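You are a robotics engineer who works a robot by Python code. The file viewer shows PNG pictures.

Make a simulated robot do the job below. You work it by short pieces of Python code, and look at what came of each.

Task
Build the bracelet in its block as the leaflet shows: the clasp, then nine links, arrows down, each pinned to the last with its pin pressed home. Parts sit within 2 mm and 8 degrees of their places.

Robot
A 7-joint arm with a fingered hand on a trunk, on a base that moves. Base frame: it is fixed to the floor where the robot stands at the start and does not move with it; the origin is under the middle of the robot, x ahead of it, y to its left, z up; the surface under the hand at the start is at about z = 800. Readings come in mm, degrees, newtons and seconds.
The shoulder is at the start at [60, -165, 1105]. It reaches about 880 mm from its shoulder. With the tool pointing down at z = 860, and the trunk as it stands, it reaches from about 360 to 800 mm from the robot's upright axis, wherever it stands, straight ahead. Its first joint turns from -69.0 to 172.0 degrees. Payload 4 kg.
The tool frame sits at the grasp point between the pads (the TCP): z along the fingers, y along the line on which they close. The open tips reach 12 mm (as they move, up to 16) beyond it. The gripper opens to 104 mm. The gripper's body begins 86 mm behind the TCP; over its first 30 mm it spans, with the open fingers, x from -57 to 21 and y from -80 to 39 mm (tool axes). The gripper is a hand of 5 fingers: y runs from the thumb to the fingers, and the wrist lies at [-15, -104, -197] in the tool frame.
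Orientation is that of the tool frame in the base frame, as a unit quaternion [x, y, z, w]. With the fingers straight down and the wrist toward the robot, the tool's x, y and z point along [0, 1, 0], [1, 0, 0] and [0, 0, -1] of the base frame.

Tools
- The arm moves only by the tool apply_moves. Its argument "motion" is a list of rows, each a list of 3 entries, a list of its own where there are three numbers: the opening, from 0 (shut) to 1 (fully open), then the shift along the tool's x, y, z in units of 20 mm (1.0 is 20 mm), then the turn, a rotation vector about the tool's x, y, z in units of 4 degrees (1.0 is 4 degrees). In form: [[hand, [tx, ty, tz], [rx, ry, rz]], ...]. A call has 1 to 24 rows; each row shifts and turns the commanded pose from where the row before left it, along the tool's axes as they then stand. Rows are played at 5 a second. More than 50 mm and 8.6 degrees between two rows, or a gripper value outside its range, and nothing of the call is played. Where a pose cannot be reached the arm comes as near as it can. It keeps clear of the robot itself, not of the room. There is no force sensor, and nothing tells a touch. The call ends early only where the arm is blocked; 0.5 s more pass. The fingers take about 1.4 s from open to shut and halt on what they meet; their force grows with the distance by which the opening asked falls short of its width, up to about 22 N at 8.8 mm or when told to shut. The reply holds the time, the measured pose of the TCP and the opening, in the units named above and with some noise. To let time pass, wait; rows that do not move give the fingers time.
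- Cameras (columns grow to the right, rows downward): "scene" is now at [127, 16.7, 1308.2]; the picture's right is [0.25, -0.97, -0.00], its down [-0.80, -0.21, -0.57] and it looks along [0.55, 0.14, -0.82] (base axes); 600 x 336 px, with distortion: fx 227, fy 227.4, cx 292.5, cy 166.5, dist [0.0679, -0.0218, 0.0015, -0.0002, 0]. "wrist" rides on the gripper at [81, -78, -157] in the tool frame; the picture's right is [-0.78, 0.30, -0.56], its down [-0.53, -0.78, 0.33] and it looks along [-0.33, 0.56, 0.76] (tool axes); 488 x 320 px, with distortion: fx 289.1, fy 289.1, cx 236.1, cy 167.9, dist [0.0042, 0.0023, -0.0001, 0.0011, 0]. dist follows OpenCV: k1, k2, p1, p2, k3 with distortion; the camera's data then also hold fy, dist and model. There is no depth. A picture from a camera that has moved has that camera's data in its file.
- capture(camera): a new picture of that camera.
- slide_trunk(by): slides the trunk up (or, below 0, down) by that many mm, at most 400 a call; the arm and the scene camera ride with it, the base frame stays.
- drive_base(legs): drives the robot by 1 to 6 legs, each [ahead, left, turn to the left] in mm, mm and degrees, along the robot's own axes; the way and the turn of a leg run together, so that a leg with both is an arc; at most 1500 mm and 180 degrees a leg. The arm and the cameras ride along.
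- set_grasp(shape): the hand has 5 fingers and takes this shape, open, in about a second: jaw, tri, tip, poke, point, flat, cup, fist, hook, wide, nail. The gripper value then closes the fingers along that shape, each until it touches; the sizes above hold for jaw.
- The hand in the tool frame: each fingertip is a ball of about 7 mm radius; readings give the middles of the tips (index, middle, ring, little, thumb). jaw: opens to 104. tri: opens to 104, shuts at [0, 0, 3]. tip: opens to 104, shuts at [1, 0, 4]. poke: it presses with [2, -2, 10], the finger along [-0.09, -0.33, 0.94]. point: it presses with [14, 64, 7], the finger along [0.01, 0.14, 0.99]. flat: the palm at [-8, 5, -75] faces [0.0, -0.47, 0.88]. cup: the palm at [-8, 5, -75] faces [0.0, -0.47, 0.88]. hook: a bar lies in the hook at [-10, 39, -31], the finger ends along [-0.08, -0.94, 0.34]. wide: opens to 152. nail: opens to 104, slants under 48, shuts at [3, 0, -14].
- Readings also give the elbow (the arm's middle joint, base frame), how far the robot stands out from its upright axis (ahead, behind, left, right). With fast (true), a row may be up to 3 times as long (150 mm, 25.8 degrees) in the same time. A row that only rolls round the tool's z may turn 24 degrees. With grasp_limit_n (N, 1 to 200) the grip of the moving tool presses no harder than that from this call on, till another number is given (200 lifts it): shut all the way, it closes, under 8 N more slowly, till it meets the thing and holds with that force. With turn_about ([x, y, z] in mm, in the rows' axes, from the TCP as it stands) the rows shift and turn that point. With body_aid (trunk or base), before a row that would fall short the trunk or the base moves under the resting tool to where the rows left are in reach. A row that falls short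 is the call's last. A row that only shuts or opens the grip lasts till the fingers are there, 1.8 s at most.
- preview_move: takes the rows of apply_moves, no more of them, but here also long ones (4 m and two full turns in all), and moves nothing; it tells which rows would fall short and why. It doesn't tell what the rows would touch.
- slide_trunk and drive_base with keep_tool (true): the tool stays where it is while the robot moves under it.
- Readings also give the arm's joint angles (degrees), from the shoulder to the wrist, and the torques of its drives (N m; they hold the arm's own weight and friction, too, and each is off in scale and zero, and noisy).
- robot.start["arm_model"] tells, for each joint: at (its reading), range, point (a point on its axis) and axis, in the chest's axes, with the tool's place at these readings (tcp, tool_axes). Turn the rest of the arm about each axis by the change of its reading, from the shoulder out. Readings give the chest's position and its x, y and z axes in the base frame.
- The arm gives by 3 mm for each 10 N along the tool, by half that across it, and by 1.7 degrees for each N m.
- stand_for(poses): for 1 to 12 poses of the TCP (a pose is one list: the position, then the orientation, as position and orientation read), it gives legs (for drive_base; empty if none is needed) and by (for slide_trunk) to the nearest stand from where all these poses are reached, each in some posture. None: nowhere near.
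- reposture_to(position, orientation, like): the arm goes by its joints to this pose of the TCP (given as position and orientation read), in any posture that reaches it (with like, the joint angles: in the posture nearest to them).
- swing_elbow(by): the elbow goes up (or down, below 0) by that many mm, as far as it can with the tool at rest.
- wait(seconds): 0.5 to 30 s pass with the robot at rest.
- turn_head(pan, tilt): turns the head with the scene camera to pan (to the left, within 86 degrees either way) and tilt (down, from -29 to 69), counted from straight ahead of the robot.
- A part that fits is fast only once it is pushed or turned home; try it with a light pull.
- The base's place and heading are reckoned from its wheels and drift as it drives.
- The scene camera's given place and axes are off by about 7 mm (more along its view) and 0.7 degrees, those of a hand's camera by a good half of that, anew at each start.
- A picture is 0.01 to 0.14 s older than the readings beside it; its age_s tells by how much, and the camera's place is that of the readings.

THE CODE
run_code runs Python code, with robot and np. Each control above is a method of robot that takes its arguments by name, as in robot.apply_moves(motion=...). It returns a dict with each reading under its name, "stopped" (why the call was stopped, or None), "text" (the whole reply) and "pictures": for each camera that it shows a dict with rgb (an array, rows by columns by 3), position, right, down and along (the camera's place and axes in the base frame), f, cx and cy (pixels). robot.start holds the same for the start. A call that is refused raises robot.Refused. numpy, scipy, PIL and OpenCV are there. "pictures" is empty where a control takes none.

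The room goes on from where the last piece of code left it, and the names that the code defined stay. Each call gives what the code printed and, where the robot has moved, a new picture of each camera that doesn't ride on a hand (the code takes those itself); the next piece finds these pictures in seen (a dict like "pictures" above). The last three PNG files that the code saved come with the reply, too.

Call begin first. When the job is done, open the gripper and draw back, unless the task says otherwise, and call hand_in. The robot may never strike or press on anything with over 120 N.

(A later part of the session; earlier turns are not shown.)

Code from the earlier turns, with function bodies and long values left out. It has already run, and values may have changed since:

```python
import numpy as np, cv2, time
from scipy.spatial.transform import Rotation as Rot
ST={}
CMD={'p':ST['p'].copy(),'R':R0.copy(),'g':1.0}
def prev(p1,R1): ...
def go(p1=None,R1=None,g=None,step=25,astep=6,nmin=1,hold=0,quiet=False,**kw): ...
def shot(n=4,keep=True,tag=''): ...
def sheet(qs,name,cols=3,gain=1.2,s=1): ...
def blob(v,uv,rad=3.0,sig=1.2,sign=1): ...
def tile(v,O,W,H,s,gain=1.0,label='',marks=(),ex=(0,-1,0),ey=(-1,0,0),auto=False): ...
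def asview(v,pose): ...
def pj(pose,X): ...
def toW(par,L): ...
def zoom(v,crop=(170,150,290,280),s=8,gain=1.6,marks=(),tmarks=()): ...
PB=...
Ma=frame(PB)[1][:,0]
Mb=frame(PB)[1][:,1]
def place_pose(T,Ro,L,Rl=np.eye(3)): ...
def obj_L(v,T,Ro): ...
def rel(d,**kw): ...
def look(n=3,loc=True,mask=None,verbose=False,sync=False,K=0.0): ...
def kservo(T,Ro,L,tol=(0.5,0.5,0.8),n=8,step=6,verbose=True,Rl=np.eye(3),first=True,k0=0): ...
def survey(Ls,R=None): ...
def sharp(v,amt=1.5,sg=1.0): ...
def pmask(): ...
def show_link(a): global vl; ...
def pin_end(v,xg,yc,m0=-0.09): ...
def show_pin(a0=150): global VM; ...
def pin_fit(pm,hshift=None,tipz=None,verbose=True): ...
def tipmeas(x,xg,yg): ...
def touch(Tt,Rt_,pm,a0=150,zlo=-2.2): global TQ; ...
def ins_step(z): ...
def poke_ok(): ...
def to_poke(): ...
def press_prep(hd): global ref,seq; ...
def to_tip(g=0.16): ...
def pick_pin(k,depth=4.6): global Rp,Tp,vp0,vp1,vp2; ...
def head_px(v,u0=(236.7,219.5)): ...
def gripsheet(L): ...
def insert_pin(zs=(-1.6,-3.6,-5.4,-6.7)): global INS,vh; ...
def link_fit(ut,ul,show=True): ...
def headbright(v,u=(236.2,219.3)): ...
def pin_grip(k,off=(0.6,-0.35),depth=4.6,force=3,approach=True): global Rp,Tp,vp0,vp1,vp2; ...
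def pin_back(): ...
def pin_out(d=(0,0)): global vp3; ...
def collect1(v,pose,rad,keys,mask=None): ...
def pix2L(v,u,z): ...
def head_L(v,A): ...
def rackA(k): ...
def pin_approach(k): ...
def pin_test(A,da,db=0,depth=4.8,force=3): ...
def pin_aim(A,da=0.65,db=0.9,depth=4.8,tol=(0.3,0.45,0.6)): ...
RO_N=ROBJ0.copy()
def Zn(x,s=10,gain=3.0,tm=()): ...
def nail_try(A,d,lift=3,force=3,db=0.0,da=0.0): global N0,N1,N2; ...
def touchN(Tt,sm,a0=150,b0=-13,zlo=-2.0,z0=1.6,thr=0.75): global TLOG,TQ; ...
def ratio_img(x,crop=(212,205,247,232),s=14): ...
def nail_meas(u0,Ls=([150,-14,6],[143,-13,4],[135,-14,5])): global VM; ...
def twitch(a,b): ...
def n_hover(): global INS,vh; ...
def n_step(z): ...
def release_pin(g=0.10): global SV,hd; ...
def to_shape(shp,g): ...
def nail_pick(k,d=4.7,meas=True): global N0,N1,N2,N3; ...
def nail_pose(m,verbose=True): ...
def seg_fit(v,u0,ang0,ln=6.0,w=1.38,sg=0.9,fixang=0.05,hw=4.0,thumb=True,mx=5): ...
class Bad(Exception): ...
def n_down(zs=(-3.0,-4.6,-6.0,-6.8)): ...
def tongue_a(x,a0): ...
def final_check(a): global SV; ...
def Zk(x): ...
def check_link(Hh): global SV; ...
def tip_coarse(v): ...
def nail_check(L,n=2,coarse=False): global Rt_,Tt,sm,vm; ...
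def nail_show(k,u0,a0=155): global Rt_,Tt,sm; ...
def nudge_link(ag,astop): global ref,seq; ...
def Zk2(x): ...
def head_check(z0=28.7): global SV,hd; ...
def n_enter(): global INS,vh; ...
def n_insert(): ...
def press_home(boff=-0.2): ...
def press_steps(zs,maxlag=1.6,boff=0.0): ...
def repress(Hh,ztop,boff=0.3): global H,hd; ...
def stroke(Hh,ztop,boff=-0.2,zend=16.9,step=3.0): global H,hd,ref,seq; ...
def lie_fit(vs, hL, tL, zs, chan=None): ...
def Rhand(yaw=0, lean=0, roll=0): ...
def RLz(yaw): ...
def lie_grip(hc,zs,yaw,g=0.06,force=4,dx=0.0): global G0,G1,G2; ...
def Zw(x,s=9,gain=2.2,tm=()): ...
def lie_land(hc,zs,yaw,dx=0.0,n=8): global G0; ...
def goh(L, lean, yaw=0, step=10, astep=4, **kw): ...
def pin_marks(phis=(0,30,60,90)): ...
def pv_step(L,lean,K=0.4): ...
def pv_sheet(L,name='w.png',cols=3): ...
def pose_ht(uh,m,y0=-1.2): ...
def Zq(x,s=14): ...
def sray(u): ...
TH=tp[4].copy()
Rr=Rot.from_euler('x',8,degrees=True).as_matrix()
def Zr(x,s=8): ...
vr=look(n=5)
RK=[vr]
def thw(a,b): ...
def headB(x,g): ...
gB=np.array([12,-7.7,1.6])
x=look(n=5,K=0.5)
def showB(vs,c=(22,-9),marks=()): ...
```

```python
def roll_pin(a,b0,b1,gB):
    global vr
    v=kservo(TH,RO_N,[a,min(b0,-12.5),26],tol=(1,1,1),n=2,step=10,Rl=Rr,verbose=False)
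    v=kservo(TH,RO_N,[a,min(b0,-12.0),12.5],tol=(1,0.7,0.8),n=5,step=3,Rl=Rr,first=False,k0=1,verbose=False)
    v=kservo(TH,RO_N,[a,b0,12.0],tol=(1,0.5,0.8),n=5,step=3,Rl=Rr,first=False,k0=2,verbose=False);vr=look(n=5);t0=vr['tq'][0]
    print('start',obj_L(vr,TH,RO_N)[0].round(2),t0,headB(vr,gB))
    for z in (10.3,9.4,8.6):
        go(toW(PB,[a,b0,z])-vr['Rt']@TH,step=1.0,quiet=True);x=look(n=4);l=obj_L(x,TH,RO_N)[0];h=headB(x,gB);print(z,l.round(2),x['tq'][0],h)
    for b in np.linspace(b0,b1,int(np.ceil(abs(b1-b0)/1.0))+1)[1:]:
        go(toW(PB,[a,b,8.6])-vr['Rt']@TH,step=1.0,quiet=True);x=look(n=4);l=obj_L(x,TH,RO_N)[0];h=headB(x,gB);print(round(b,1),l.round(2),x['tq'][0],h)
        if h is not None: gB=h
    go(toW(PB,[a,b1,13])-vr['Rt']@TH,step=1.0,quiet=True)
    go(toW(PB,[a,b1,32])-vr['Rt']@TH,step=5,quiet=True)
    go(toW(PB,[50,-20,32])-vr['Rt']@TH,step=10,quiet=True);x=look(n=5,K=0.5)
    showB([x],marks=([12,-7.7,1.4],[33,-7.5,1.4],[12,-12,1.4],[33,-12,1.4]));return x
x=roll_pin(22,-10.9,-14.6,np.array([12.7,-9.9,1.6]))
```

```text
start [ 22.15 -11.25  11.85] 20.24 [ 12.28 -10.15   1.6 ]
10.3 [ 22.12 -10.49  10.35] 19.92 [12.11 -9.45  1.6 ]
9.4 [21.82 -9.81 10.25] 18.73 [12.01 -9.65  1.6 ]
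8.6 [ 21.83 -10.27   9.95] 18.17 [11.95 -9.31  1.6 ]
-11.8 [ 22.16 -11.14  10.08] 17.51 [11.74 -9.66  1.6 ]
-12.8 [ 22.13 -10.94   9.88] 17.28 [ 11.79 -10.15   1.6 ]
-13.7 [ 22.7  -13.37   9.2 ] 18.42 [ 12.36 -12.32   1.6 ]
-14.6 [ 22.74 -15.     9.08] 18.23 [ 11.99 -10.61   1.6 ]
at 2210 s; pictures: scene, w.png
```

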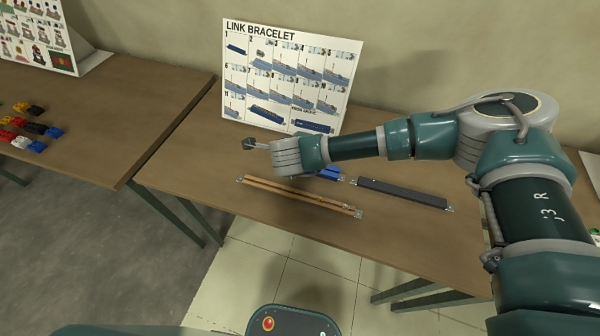

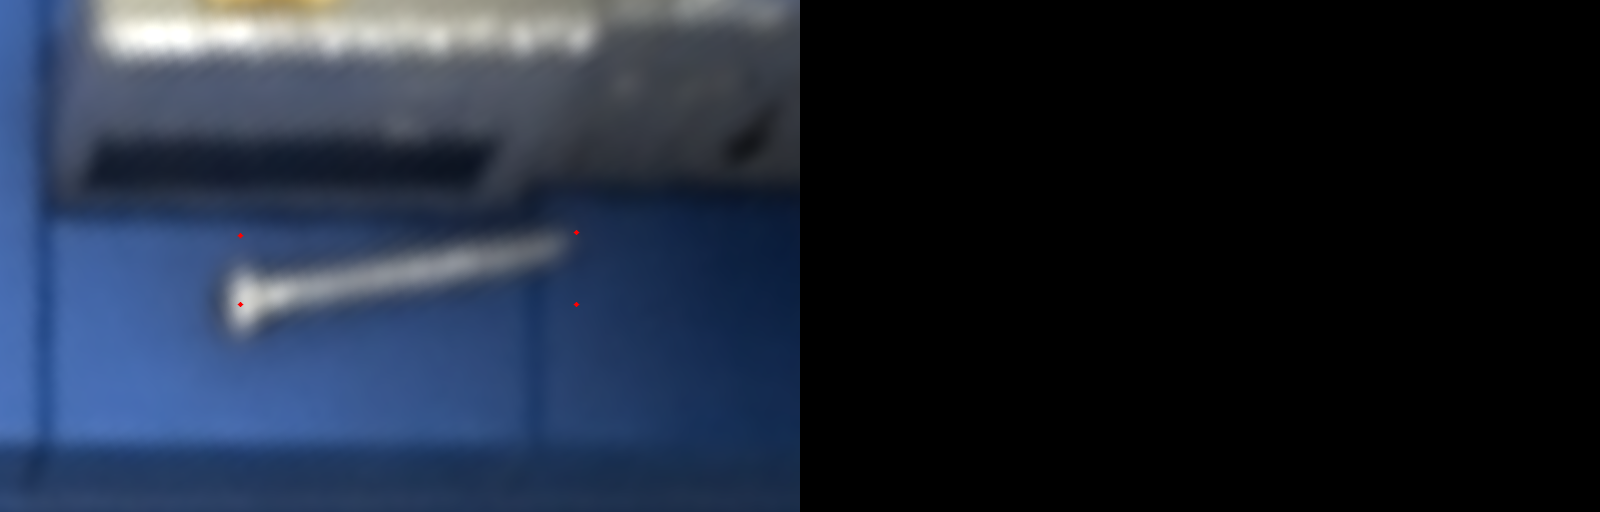

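```python
x=roll_pin(31.5,-10.4,-13.4,np.array([12.0,-12.2,1.6]))
```

```text
start [ 31.63 -10.62  11.64] 20.22 [ 12.65 -11.53   1.6 ]
10.3 [ 31.75 -10.86  10.23] 19.92 [ 12.7  -11.79   1.6 ]
9.4 [ 31.61 -11.26   9.27] 19.58 [ 12.1  -11.98   1.6 ]
8.6 [ 31.7  -11.21   9.49] 18.9 [ 12.16 -12.08   1.6 ]
-11.4 [ 31.78 -11.57  10.11] 18.95 [ 12.28 -12.5    1.6 ]
-12.4 [ 32.16 -13.02   9.37] 18.78 [ 12.47 -13.24   1.6 ]
-13.4 [ 32.26 -13.31   9.15] 19.65 [ 12.81 -14.47   1.6 ]
at 2227 s; pictures: scene, w.png
```

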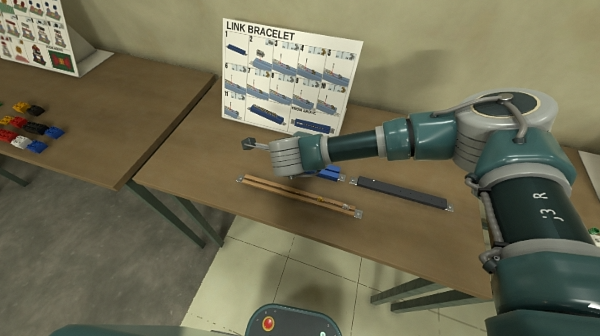

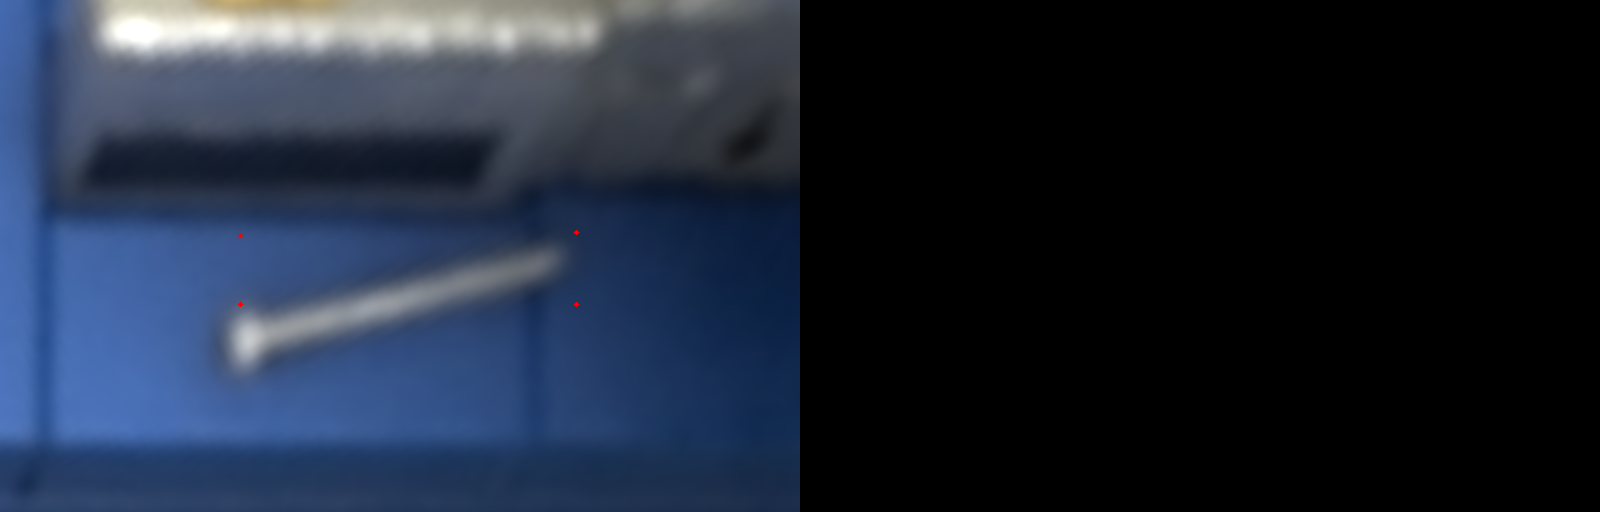

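```python
def drag_pin(p0,d,gB,n,zp=8.6):
    global vr
    a,b0=p0
    v=kservo(TH,RO_N,[a,min(b0,-12.5),26],tol=(1,1,1),n=2,step=10,Rl=Rr,verbose=False)
    v=kservo(TH,RO_N,[a,b0,12.3],tol=(0.8,0.5,0.8),n=8,step=3,Rl=Rr,first=False,k0=1,verbose=False);vr=look(n=5);t0=vr['tq'][0]
    print('start',obj_L(vr,TH,RO_N)[0].round(2),t0,headB(vr,gB))
    for z in (10.3,9.4,zp):
        go(toW(PB,[a,b0,z])-vr['Rt']@TH,step=1.0,quiet=True);x=look(n=4);l=obj_L(x,TH,RO_N)[0];h=headB(x,gB);print(z,l.round(2),x['tq'][0],h)
    for i in range(1,n+1):
        p=np.array(p0)+np.array(d)*i/n
        go(toW(PB,[p[0],p[1],zp])-vr['Rt']@TH,step=0.8,quiet=True);x=look(n=4);l=obj_L(x,TH,RO_N)[0];h=headB(x,gB+np.r_[np.array(d)/n*0.7,0]);print(p.round(1),l.round(2),x['tq'][0],h)
        if h is not None: gB=h
        if h is None or h[1]<-17.3 or (i>=3 and gB[0]>11.5): break
    go(toW(PB,[p[0],p[1],13])-vr['Rt']@TH,step=1.0,quiet=True)
    go(toW(PB,[p[0],p[1],32])-vr['Rt']@TH,step=5,quiet=True)
    go(toW(PB,[50,-20,32])-vr['Rt']@TH,step=10,quiet=True);x=look(n=5,K=0.5)
    showB([x],c=(18,-9),marks=([12,-7.7,1.4],[33,-7.5,1.4],[12,-12,1.4],[33,-12,1.4]));return x
x=drag_pin((23.5,-12.6),(-9.7,-2.4),np.array([12.4,-14.6,1.6]),7)
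```

```text
start [ 24.25 -12.5   13.18] 20.2 [ 12.41 -14.45   1.6 ]
10.3 [ 22.69 -11.78  10.63] 20.02 [ 12.35 -14.56   1.6 ]
9.4 [ 23.4  -11.32  10.43] 19.53 [ 12.4  -14.43   1.6 ]
8.6 [ 23.07 -11.5   10.21] 18.42 [ 12.5  -14.25   1.6 ]
[ 22.1 -12.9] [ 22.91 -11.4   10.38] 18.29 [ 12.29 -14.32   1.6 ]
[ 20.7 -13.3] [ 22.01 -11.45  10.44] 17.32 [ 12.08 -14.49   1.6 ]
[ 19.3 -13.6] [ 21.38 -12.33  10.41] 16.95 [ 11.51 -14.85   1.6 ]
at 2244 s; pictures: scene, w.png
```

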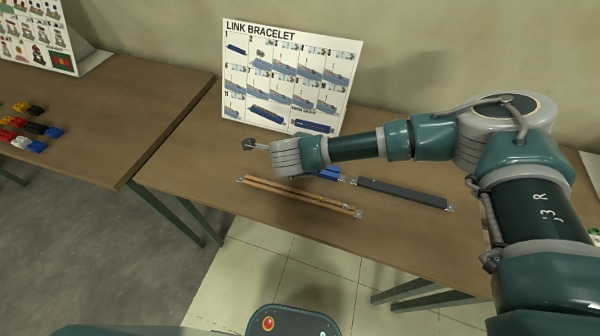

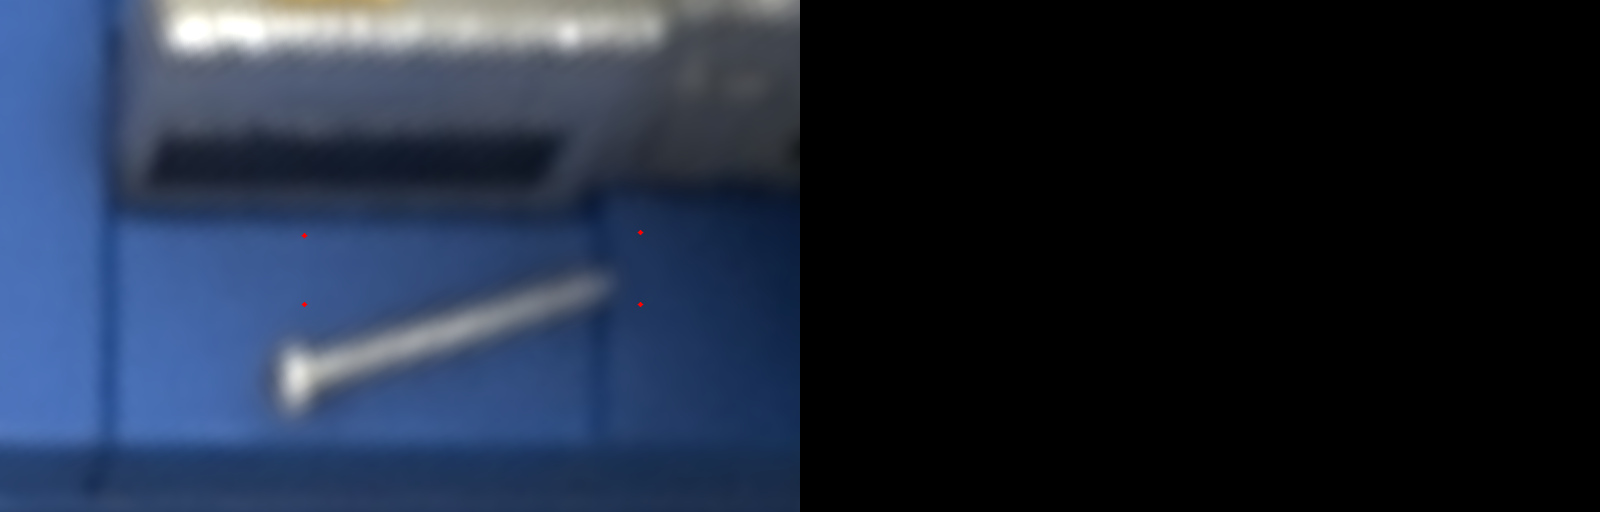

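```python
SB=survey([(92,-30,42),(70,-50,42),(110,-10,42),(75,-10,42)])
showB(SB,c=(20,-11),marks=([11.4,-16.6,1.4],[31.2,-10.6,1.4]))
go(g=0.21,hold=3,quiet=True)
tp=np.mean([shot(n=1,keep=False)['tips'] for i in range(3)],0);print(tp)
R=Rhand(-78,-3,2);MID=(tp[0]+tp[4])/2;P=toW(PB,[21,-14,45])-R@MID;print(prev(P,R)[:200])
```

```text
[[  1.8  18.  -13.5]
 [ -9.3  -3.9 -46.7]
 [-25.1  -7.6 -56.3]
 [-36.1  -7.7 -62.5]
 [  3.1 -18.4 -15.2]]
every row is in reach
fingertips at the last pose, as now bent (base frame): [[433.0, 192.0, 865.0], [419.0, 215.0, 898.0], [403.0, 217.0, 906.0], [391.0, 218.0, 911.0], [432.0, 228.0, 866.0]]
at 2253 s; pictures: scene, w.png
```

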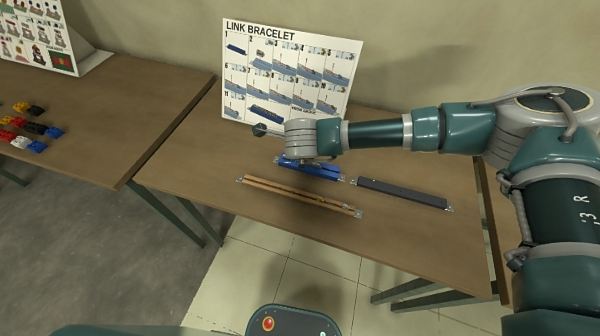

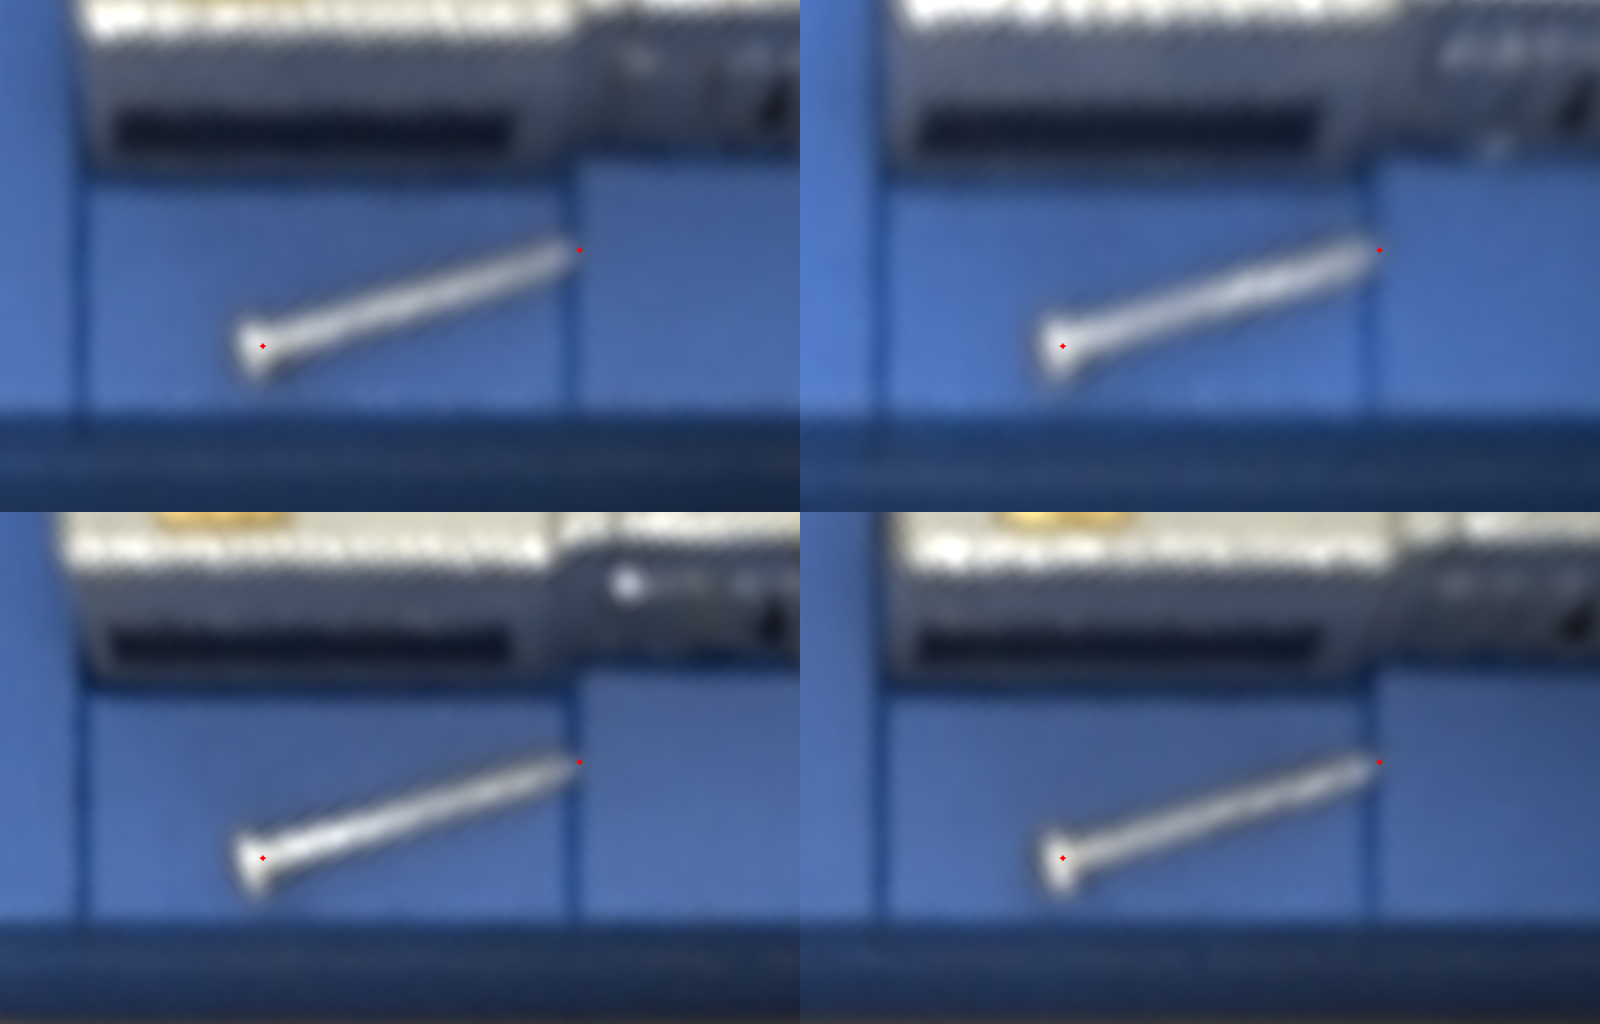

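```python
MID=np.array([2.5,-0.2,-14.35]);IX=np.array([2.2,18,-13.5]);TH=np.array([2.8,-18.4,-15.2])
Rq=RLz(-76)@Rot.from_euler('y',3,degrees=True).as_matrix()@Rot.from_euler('x',2,degrees=True).as_matrix()
cB=np.array([20.75,-14.3,0])
P_,R_=place_pose(MID,RO_N,cB+[0,-3,50],Rq);go(P_,R_,quiet=True)
v=kservo(MID,RO_N,cB+[0,-1,26],tol=(1,1,1),n=4,step=8,Rl=Rq)
print(obj_L(v,IX,RO_N)[0].round(1),obj_L(v,TH,RO_N)[0].round(1),ST['r']['joint angles'] if 'joint angles' in ST['r'] else '')
hB=[10.3,-16.9,2.0];tB=[31,-10.65,1.0]
def Zb(x,s=7): return zoom(sharp(x,1),crop=(185,165,300,265),s=s,gain=2.2,tmarks=[TH,IX,TH+[0,4.7,7.6],IX+[0,-4.7,7.6]],marks=[toW(PB,hB),toW(PB,tB)])
sheet([Zb(v)],'w.png',cols=1)
```

```text
servo [[-1.18, -0.17, -1.04], [0.1, 0.35, -0.4]] rot [  3.7   1.  -76.3] sd [0.09 0.05 0.13]
[ 38.6 -10.9  25.4] [  3.1 -19.   25.8] [75.7, -8.2, -100.1, 64.2, -115.5, 112.7, -20.3]
at 2260 s; pictures: scene, w.png
```

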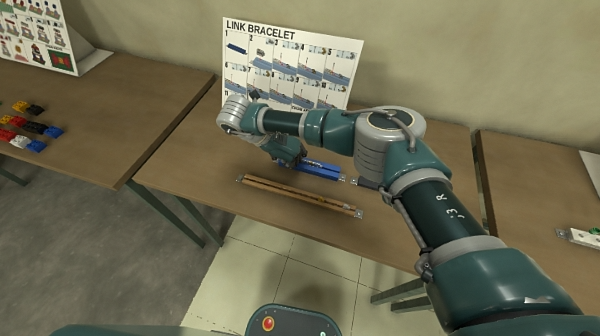

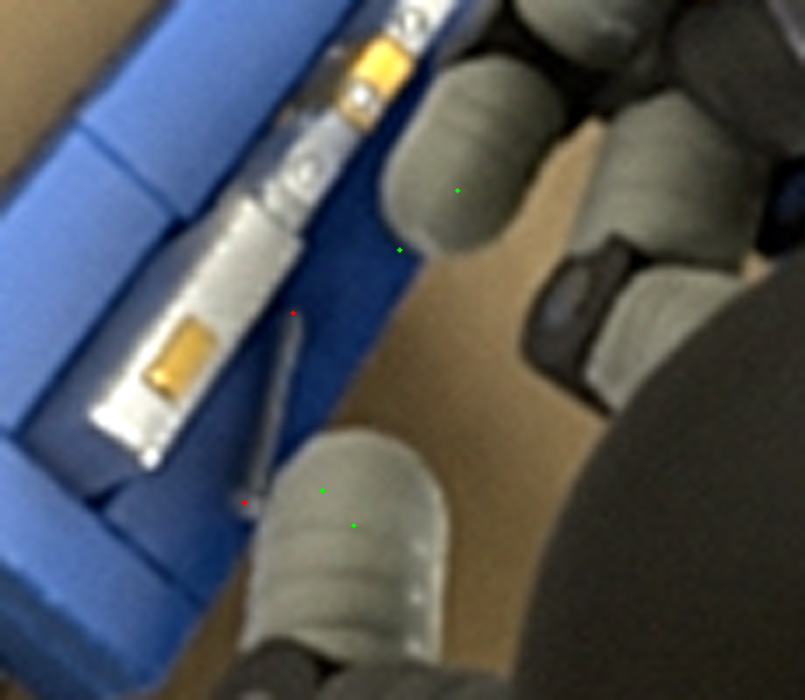

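```python
P_,R_=place_pose(MID,RO_N,cB+[0,0,6.5],Rq);print(prev(P_,CMD['R'])[:200])
v=kservo(MID,RO_N,cB+[0,-0.6,11.5],tol=(0.6,0.6,0.8),n=8,step=4,Rl=Rq,first=False,k0=1);vr=look(n=5)
print(obj_L(vr,IX,RO_N)[0].round(1),obj_L(vr,TH,RO_N)[0].round(1),ST['r']['joint angles'],vr['tq'],vr['tips'][[0,4]].ravel())
sheet([Zb(vr)],'w.png',cols=1)
```

```text
every row is in reach
fingertips at the last pose, as now bent (base frame): [[434.0, 192.0, 828.0], [419.0, 214.0, 860.0], [402.0, 216.0, 868.0], [391.0, 217.0, 874.0], [432.0, 228.0, 829.0]]
 servo [[1.02, 0.09, 0.41], [0.39, -0.21, -0.09]] rot [  3.7   1.1 -76.4] sd [0.11 0.05 0.15]
[ 38.9 -11.1  11.2] [  3.4 -19.2  11.6] [74.5, -8.7, -101.1, 62.8, -116.2, 111.3, -20.4] [20.88, -2.07, 6.14, 0.84, -0.31, 0.54, 0.25] [  1.8  18.  -13.5   3.1 -18.4 -15.2]
at 2263 s; pictures: scene, w.png
```

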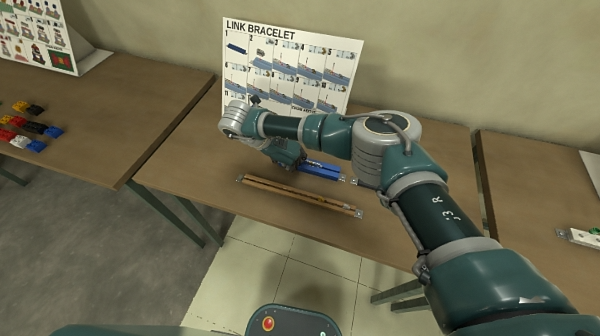

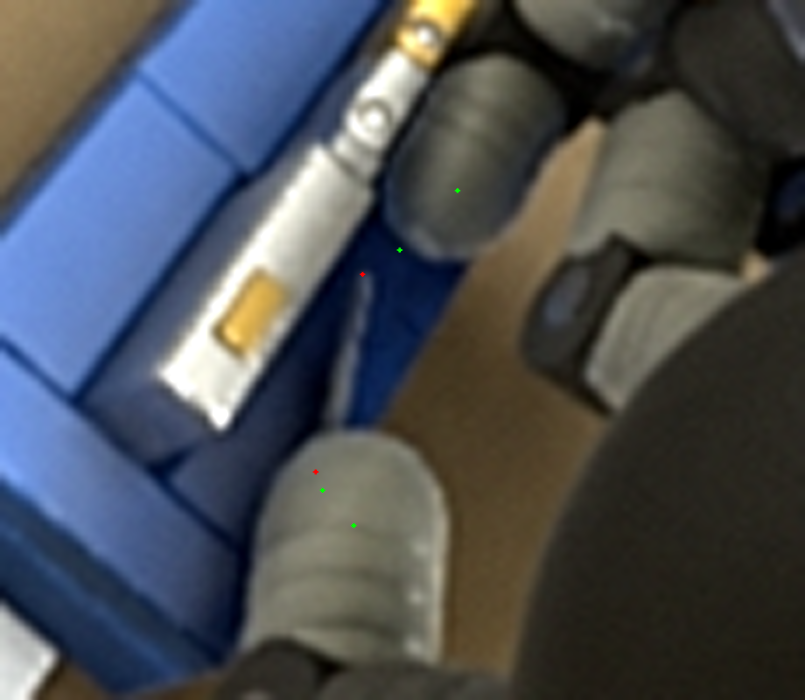

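```python
GL=[vr]
for z in (9.0,7.6,7.0,6.5):
    go(toW(PB,cB+[0,-0.4,z])-vr['Rt']@MID,step=1.5,quiet=True);x=look(n=5);GL.append(x);l=obj_L(x,MID,RO_N)[0]-cB
    print(z,l.round(2),x['tq'][:4],x['tips'][[0,4]].ravel())
    if l[2]<7.9 or vr['tq'][0]-x['tq'][0]>1.5: break
sheet([Zb(x) for x in GL[-2:]],'w.png',cols=2)
```

```text
9.0 [-0.28 -0.3   9.7 ] [21.01, -1.84, 5.92, 0.84] [  1.8  18.  -13.5   3.1 -18.4 -15.2]
7.6 [-0.06 -0.35  8.31] [20.15, -1.35, 5.96, 0.96] [  1.8  18.  -13.5   1.8 -19.3 -15.9]
7.0 [ 0.1  -0.36  8.26] [20.21, -2.22, 5.89, 0.33] [  1.8  18.  -13.5   1.8 -19.3 -15.9]
6.5 [-0.58 -0.09  8.27] [19.51, -1.6, 5.51, 0.55] [  1.8  18.  -13.5   1.8 -19.3 -15.9]
at 2267 s; pictures: scene, w.png
```

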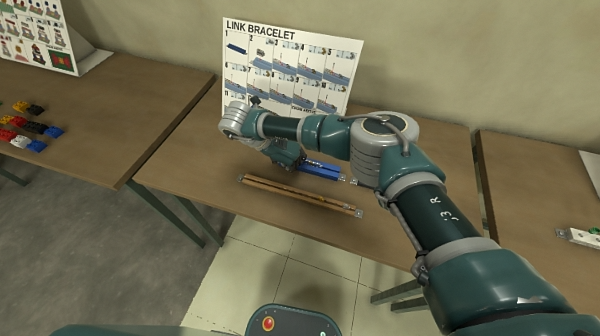

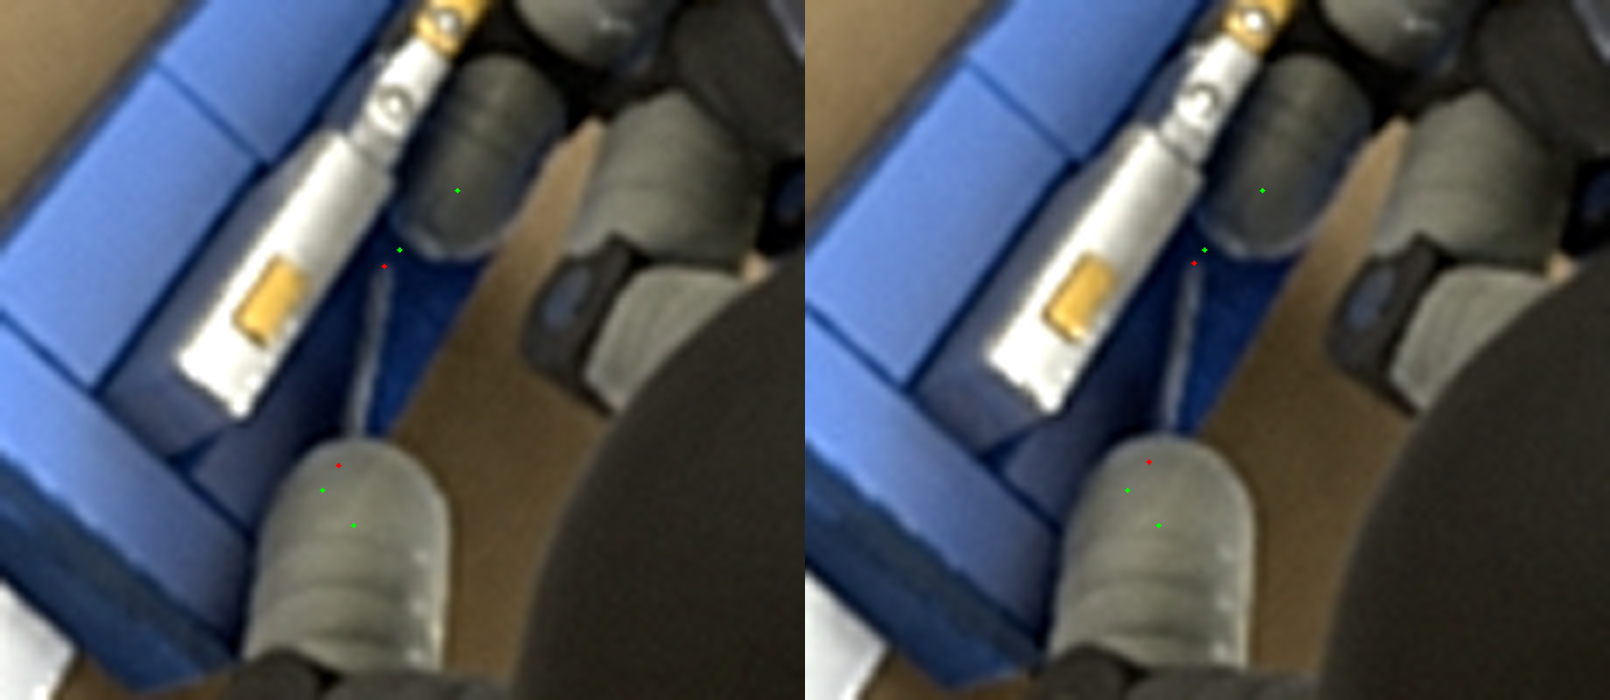

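```python
Pth=CMD['p']+CMD['R']@TH+np.array([0,0,0.7])
R1=CMD['R']@Rot.from_euler('x',2.7,degrees=True).as_matrix()
print('index dz',((R1-CMD['R'])@(IX-TH)).round(2))
if ((R1-CMD['R'])@(IX-TH))[2]<0:
    go(Pth-R1@TH,R1,step=1,astep=0.7,quiet=True);x=look(n=5);GL.append(x)
    print(obj_L(x,IX,RO_N)[0].round(2),obj_L(x,TH,RO_N)[0].round(2),x['tq'][:4],x['tips'][[0,4]].ravel())
    sheet([Zb(x) for x in GL[-2:]],'w.png',cols=2)
```

```text
index dz [ 0.08  0.07 -1.71]
[ 37.78 -10.43   7.13] [  2.25 -18.33   8.93] [20.06, -0.29, 5.43, 0.41] [  2.2  18.  -13.8   1.9 -19.2 -15.6]
at 2268 s; pictures: scene, w.png
```

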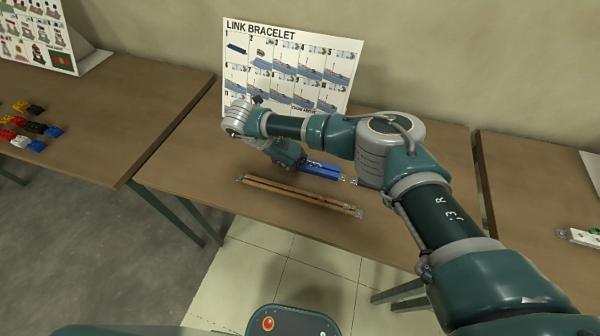

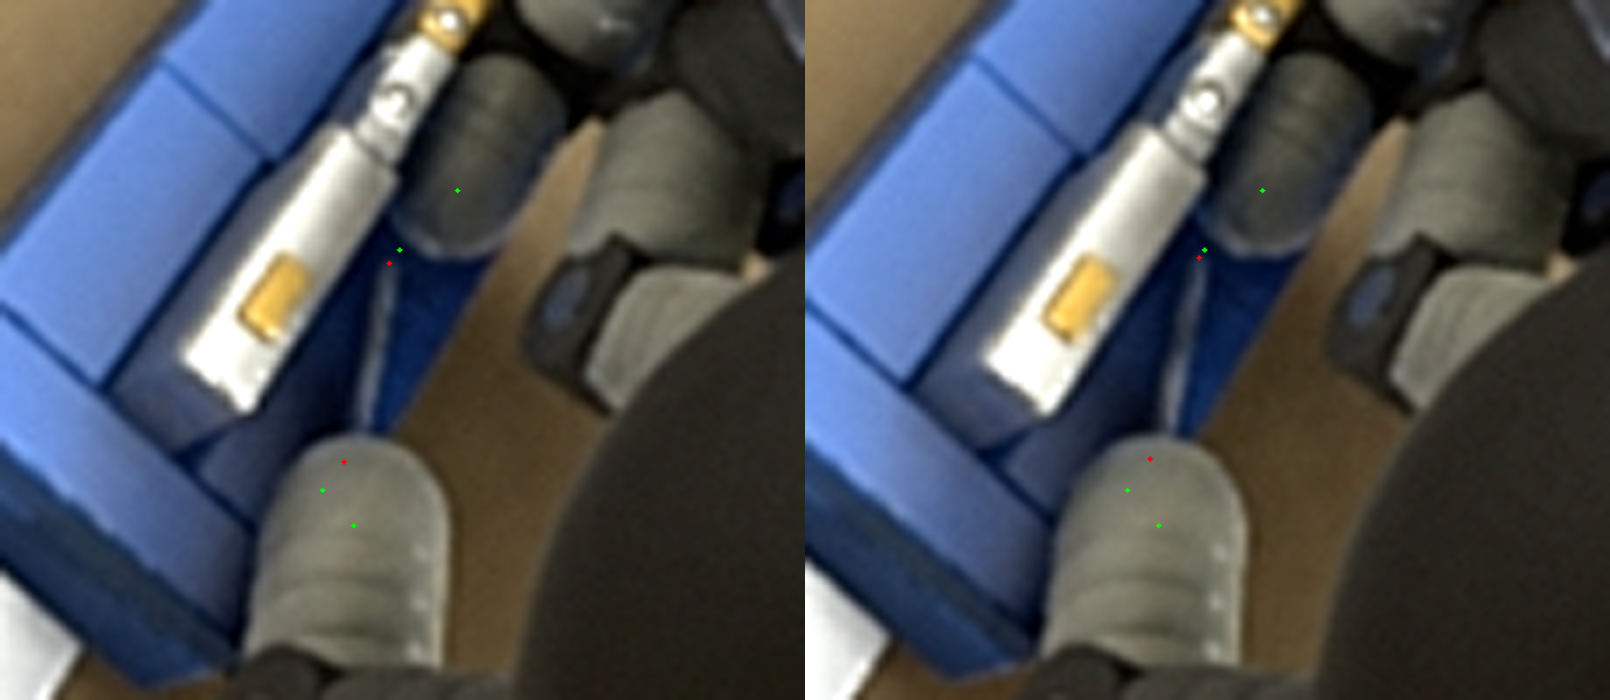

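```python
go(g=0.12,hold=3,grasp_limit_n=3,quiet=True);x=look(n=5);GL.append(x)
print(obj_L(x,MID,RO_N)[0].round(2),x['tq'][:4],x['tips'][[0,4]].ravel(),x['w'])
sheet([Zb(x) for x in GL[-2:]],'w.png',cols=2)
```

```text
[ 20.98 -13.9    8.13] [20.02, -2.22, 5.7, 0.27] [  3.3  14.1 -14.1   2.3 -13.5 -14.9] 13.1
at 2270 s; pictures: scene, w.png
```

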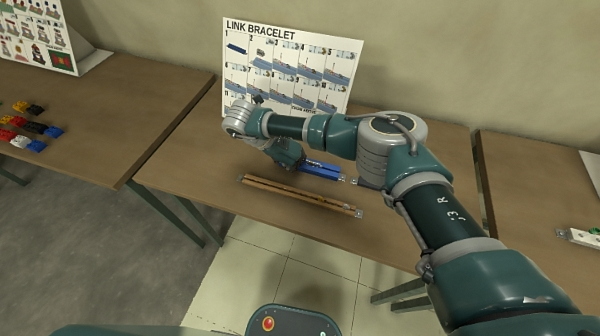

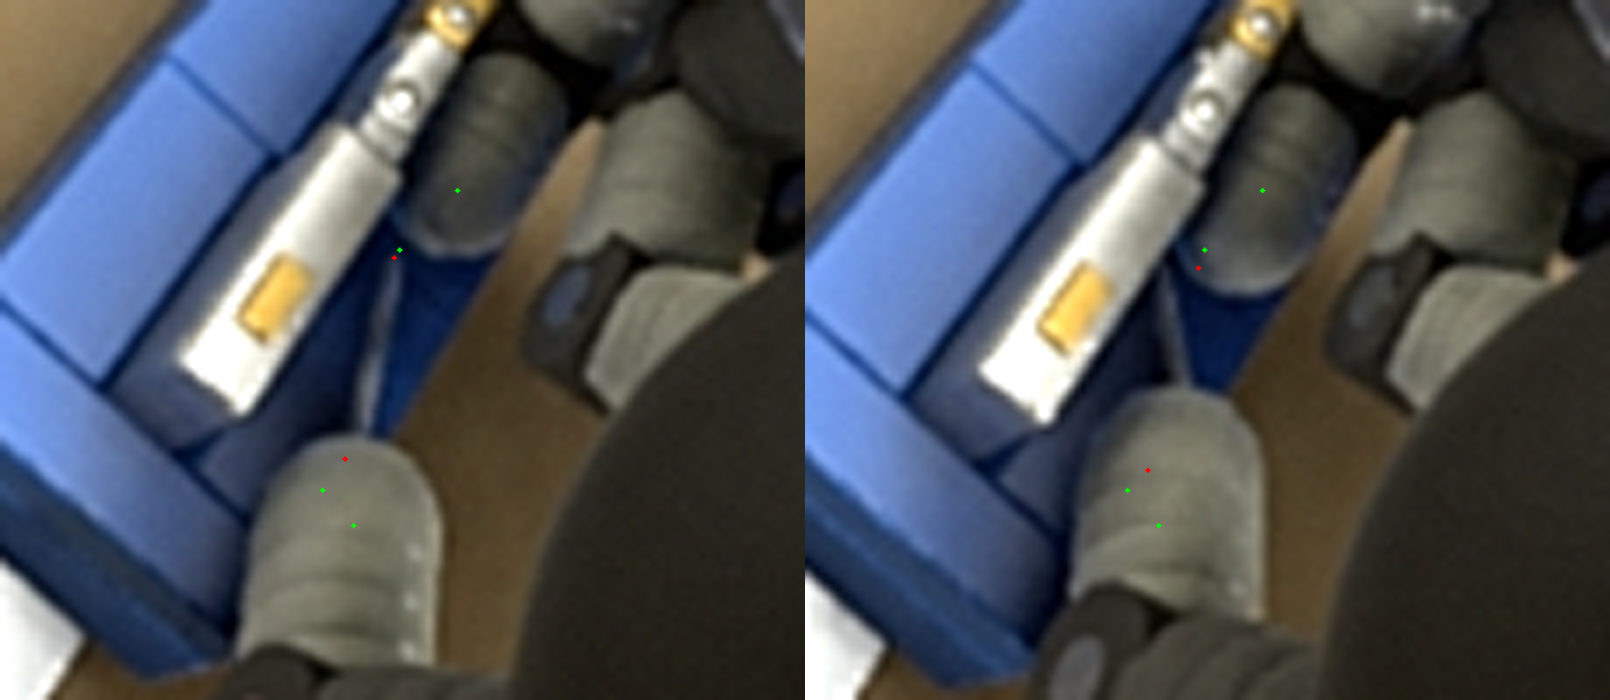

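```python
x=look(n=10)
for u in [(235.6,203.1),(238.8,219.5)]: print(pix2L(x,np.array(u),1.2).round(2))
print(obj_L(x,x['tips'][4],RO_N)[0].round(2),obj_L(x,x['tips'][0],RO_N)[0].round(2))
sheet([zoom(sharp(x,1),crop=(215,185,265,235),s=16,gain=5,marks=[toW(PB,[a,-20,0]) for a in range(10,40,3)])],'w.png',cols=1)
```

```text
[27.8  -7.57  1.2 ]
[ 20.04 -15.75   1.2 ]
[  8.   -17.07   8.82] [34.58 -9.58  7.88]
at 2271 s; pictures: scene, w.png
```

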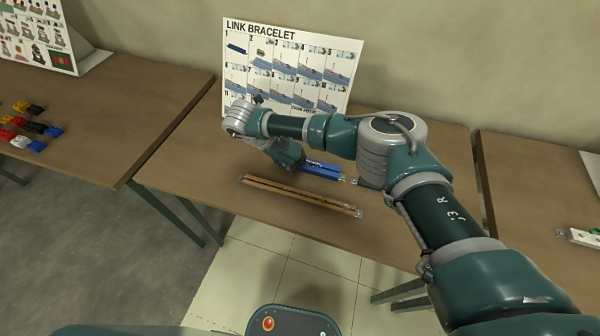

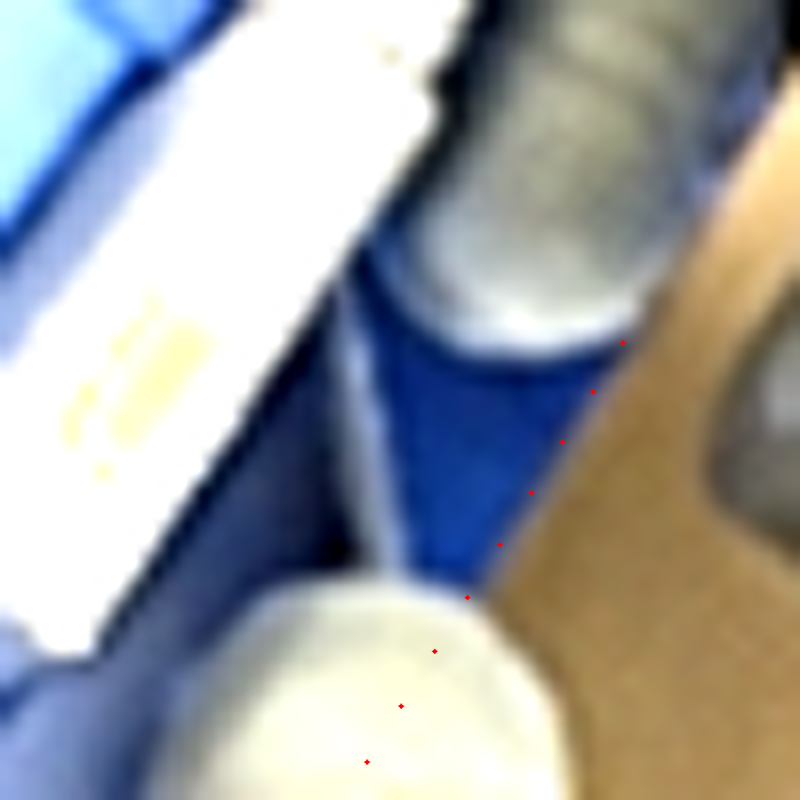

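```python
go(g=0.20,hold=3,quiet=True);xa=look(n=5)
rel([0,-1,5],step=1.5);rel([0,-2,22],step=5);xb=look(n=5,K=0.5)
rel([0,-25,8],step=8);xc=look(n=5,K=0.5)
rel([55,0,0],step=12);xd=look(n=5,K=0.5)
showB([xa,xb,xc,xd],c=(20,-14),marks=([15,-21.1,1.0],[29.5,-5.8,1.0]))
```

```text
at 2279 s; pictures: scene, w.png
```

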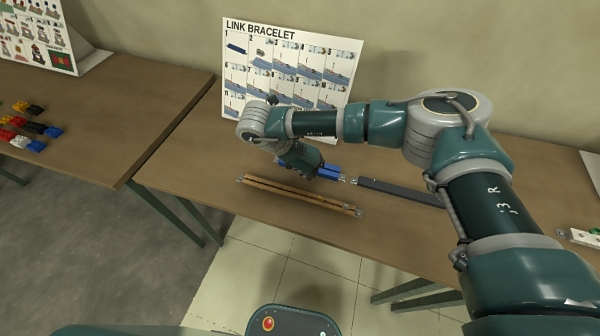

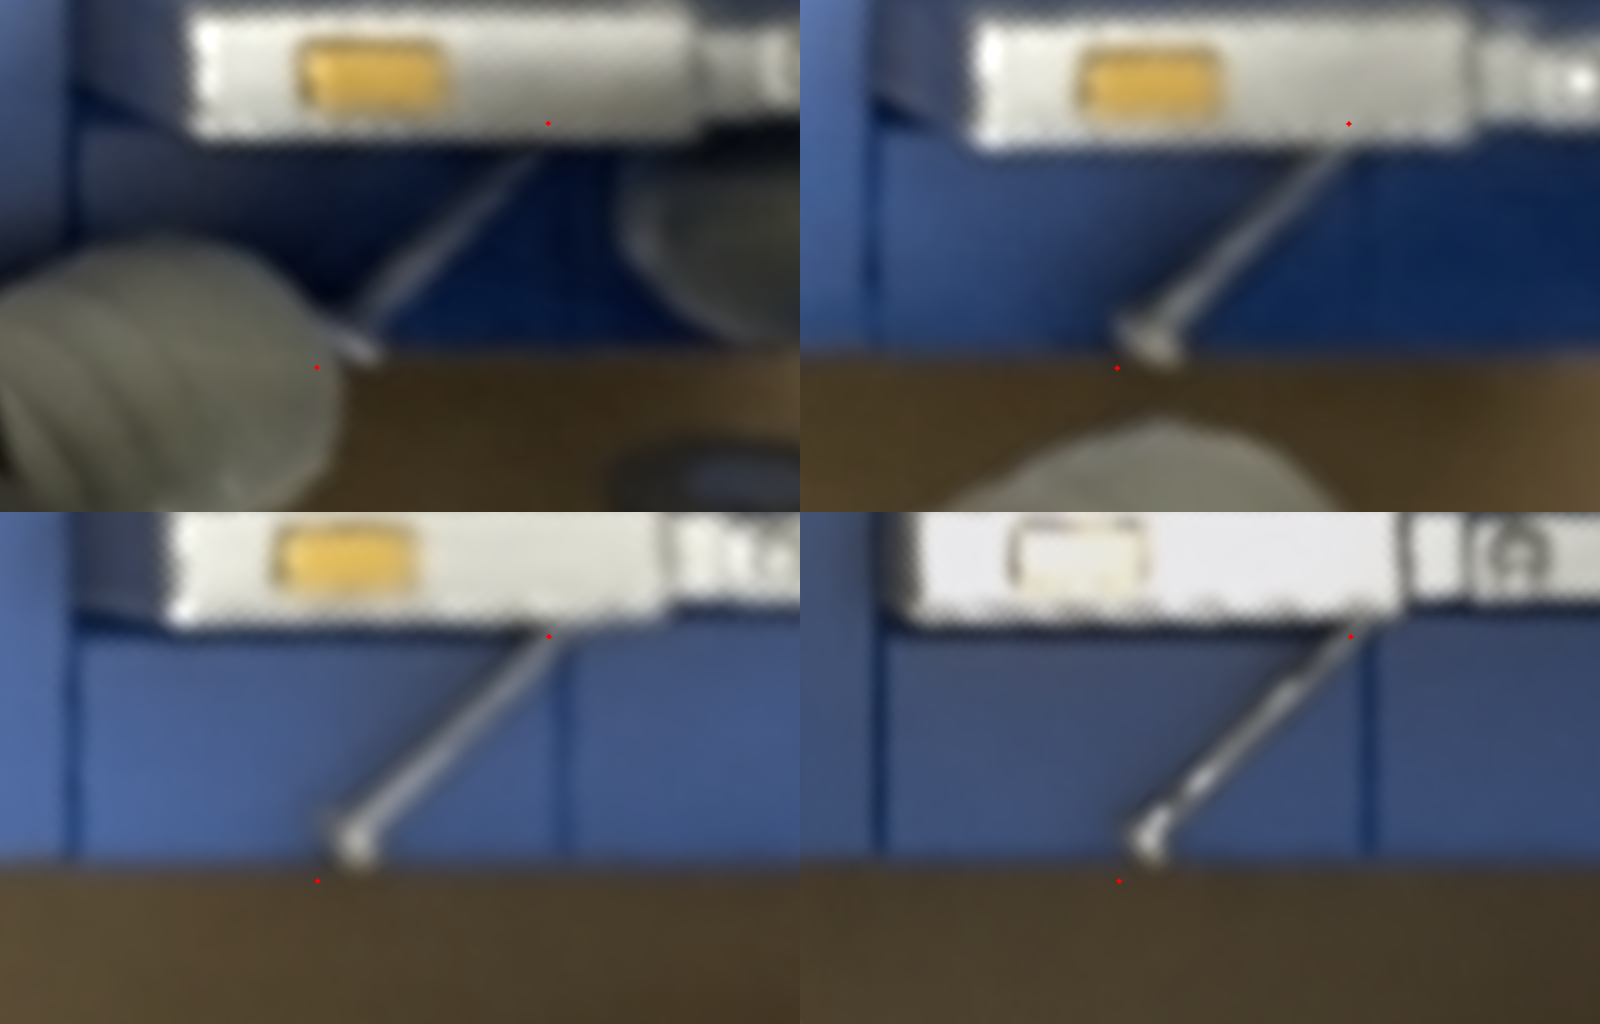

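```python
tp=shot(n=1,keep=False)['tips'];print(tp[[0,4]].ravel())
TH=np.array([2.6,tp[4][1],-15.2]);IX=np.array([2.2,tp[0][1],-13.5])
Rr=RLz(-95)@Rot.from_euler('x',8,degrees=True).as_matrix()
def roll2(p0,d,n,zp=8.9,zs=(10.4,9.5)):
    global vr,RK
    P_,R_=place_pose(TH,RO_N,[p0[0],p0[1]-2,32],Rr);go(P_,R_,step=12,quiet=True)
    v=kservo(TH,RO_N,[p0[0],p0[1]-1,24],tol=(1,1,1),n=3,step=6,Rl=Rr,verbose=False)
    v=kservo(TH,RO_N,[p0[0],p0[1],12.8],tol=(0.7,0.6,0.8),n=8,step=3,Rl=Rr,first=False,k0=1,verbose=False);vr=look(n=5);RK=[vr]
    print('start',obj_L(vr,TH,RO_N)[0].round(2),obj_L(vr,IX,RO_N)[0].round(1),vr['tq'][0],ST['r']['joint angles'])
    for z in zs+(zp,):
        go(toW(PB,[p0[0],p0[1],z])-vr['Rt']@TH,step=1.0,quiet=True);x=look(n=4);RK.append(x);print(z,obj_L(x,TH,RO_N)[0].round(2),x['tq'][0])
    for i in range(1,n+1):
        p=np.array(p0)+np.array(d)*i/n
        go(toW(PB,[p[0],p[1],zp-0.4*i/n])-vr['Rt']@TH,step=0.8,quiet=True);x=look(n=4);RK.append(x);print(p.round(1),obj_L(x,TH,RO_N)[0].round(2),x['tq'][0])
    go(toW(PB,[p[0],p[1],13])-vr['Rt']@TH,step=1.0,quiet=True)
    go(toW(PB,[p[0],p[1]-1,32])-vr['Rt']@TH,step=5,quiet=True)
    rel([10,-25,5],step=8);xc=look(n=5,K=0.5);rel([45,-10,0],step=12);xd=look(n=5,K=0.5)
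    showB([RK[0],RK[-1],xc,xd],c=(20,-14),marks=([16.7,-18.6,2.0],[30,-5.4,1.0]));return xc,xd
xc,xd=roll2((18.6,-12.8),(4.0,-4.0),4)
```

```text
[  1.9  18.2 -12.6   3.2 -18.9 -14.8]
start [ 18.35 -12.9   13.09] [ 55.1 -16.7  16.5] 21.14 [76.5, -15.5, -107.6, 44.8, -100.0, 114.9, -13.9]
10.4 [ 19.56 -13.02  10.67] 20.38
9.5 [ 19.44 -12.81  10.55] 19.14
8.9 [ 18.8  -12.65  10.99] 18.67
[ 19.6 -13.8] [ 19.63 -12.68  10.57] 17.94
[ 20.6 -14.8] [ 19.91 -13.51   9.75] 19.28
[ 21.6 -15.8] [ 21.51 -14.36   9.65] 18.85
[ 22.6 -16.8] [ 23.03 -15.17  10.78] 18.27
at 2303 s; pictures: scene, w.png
```

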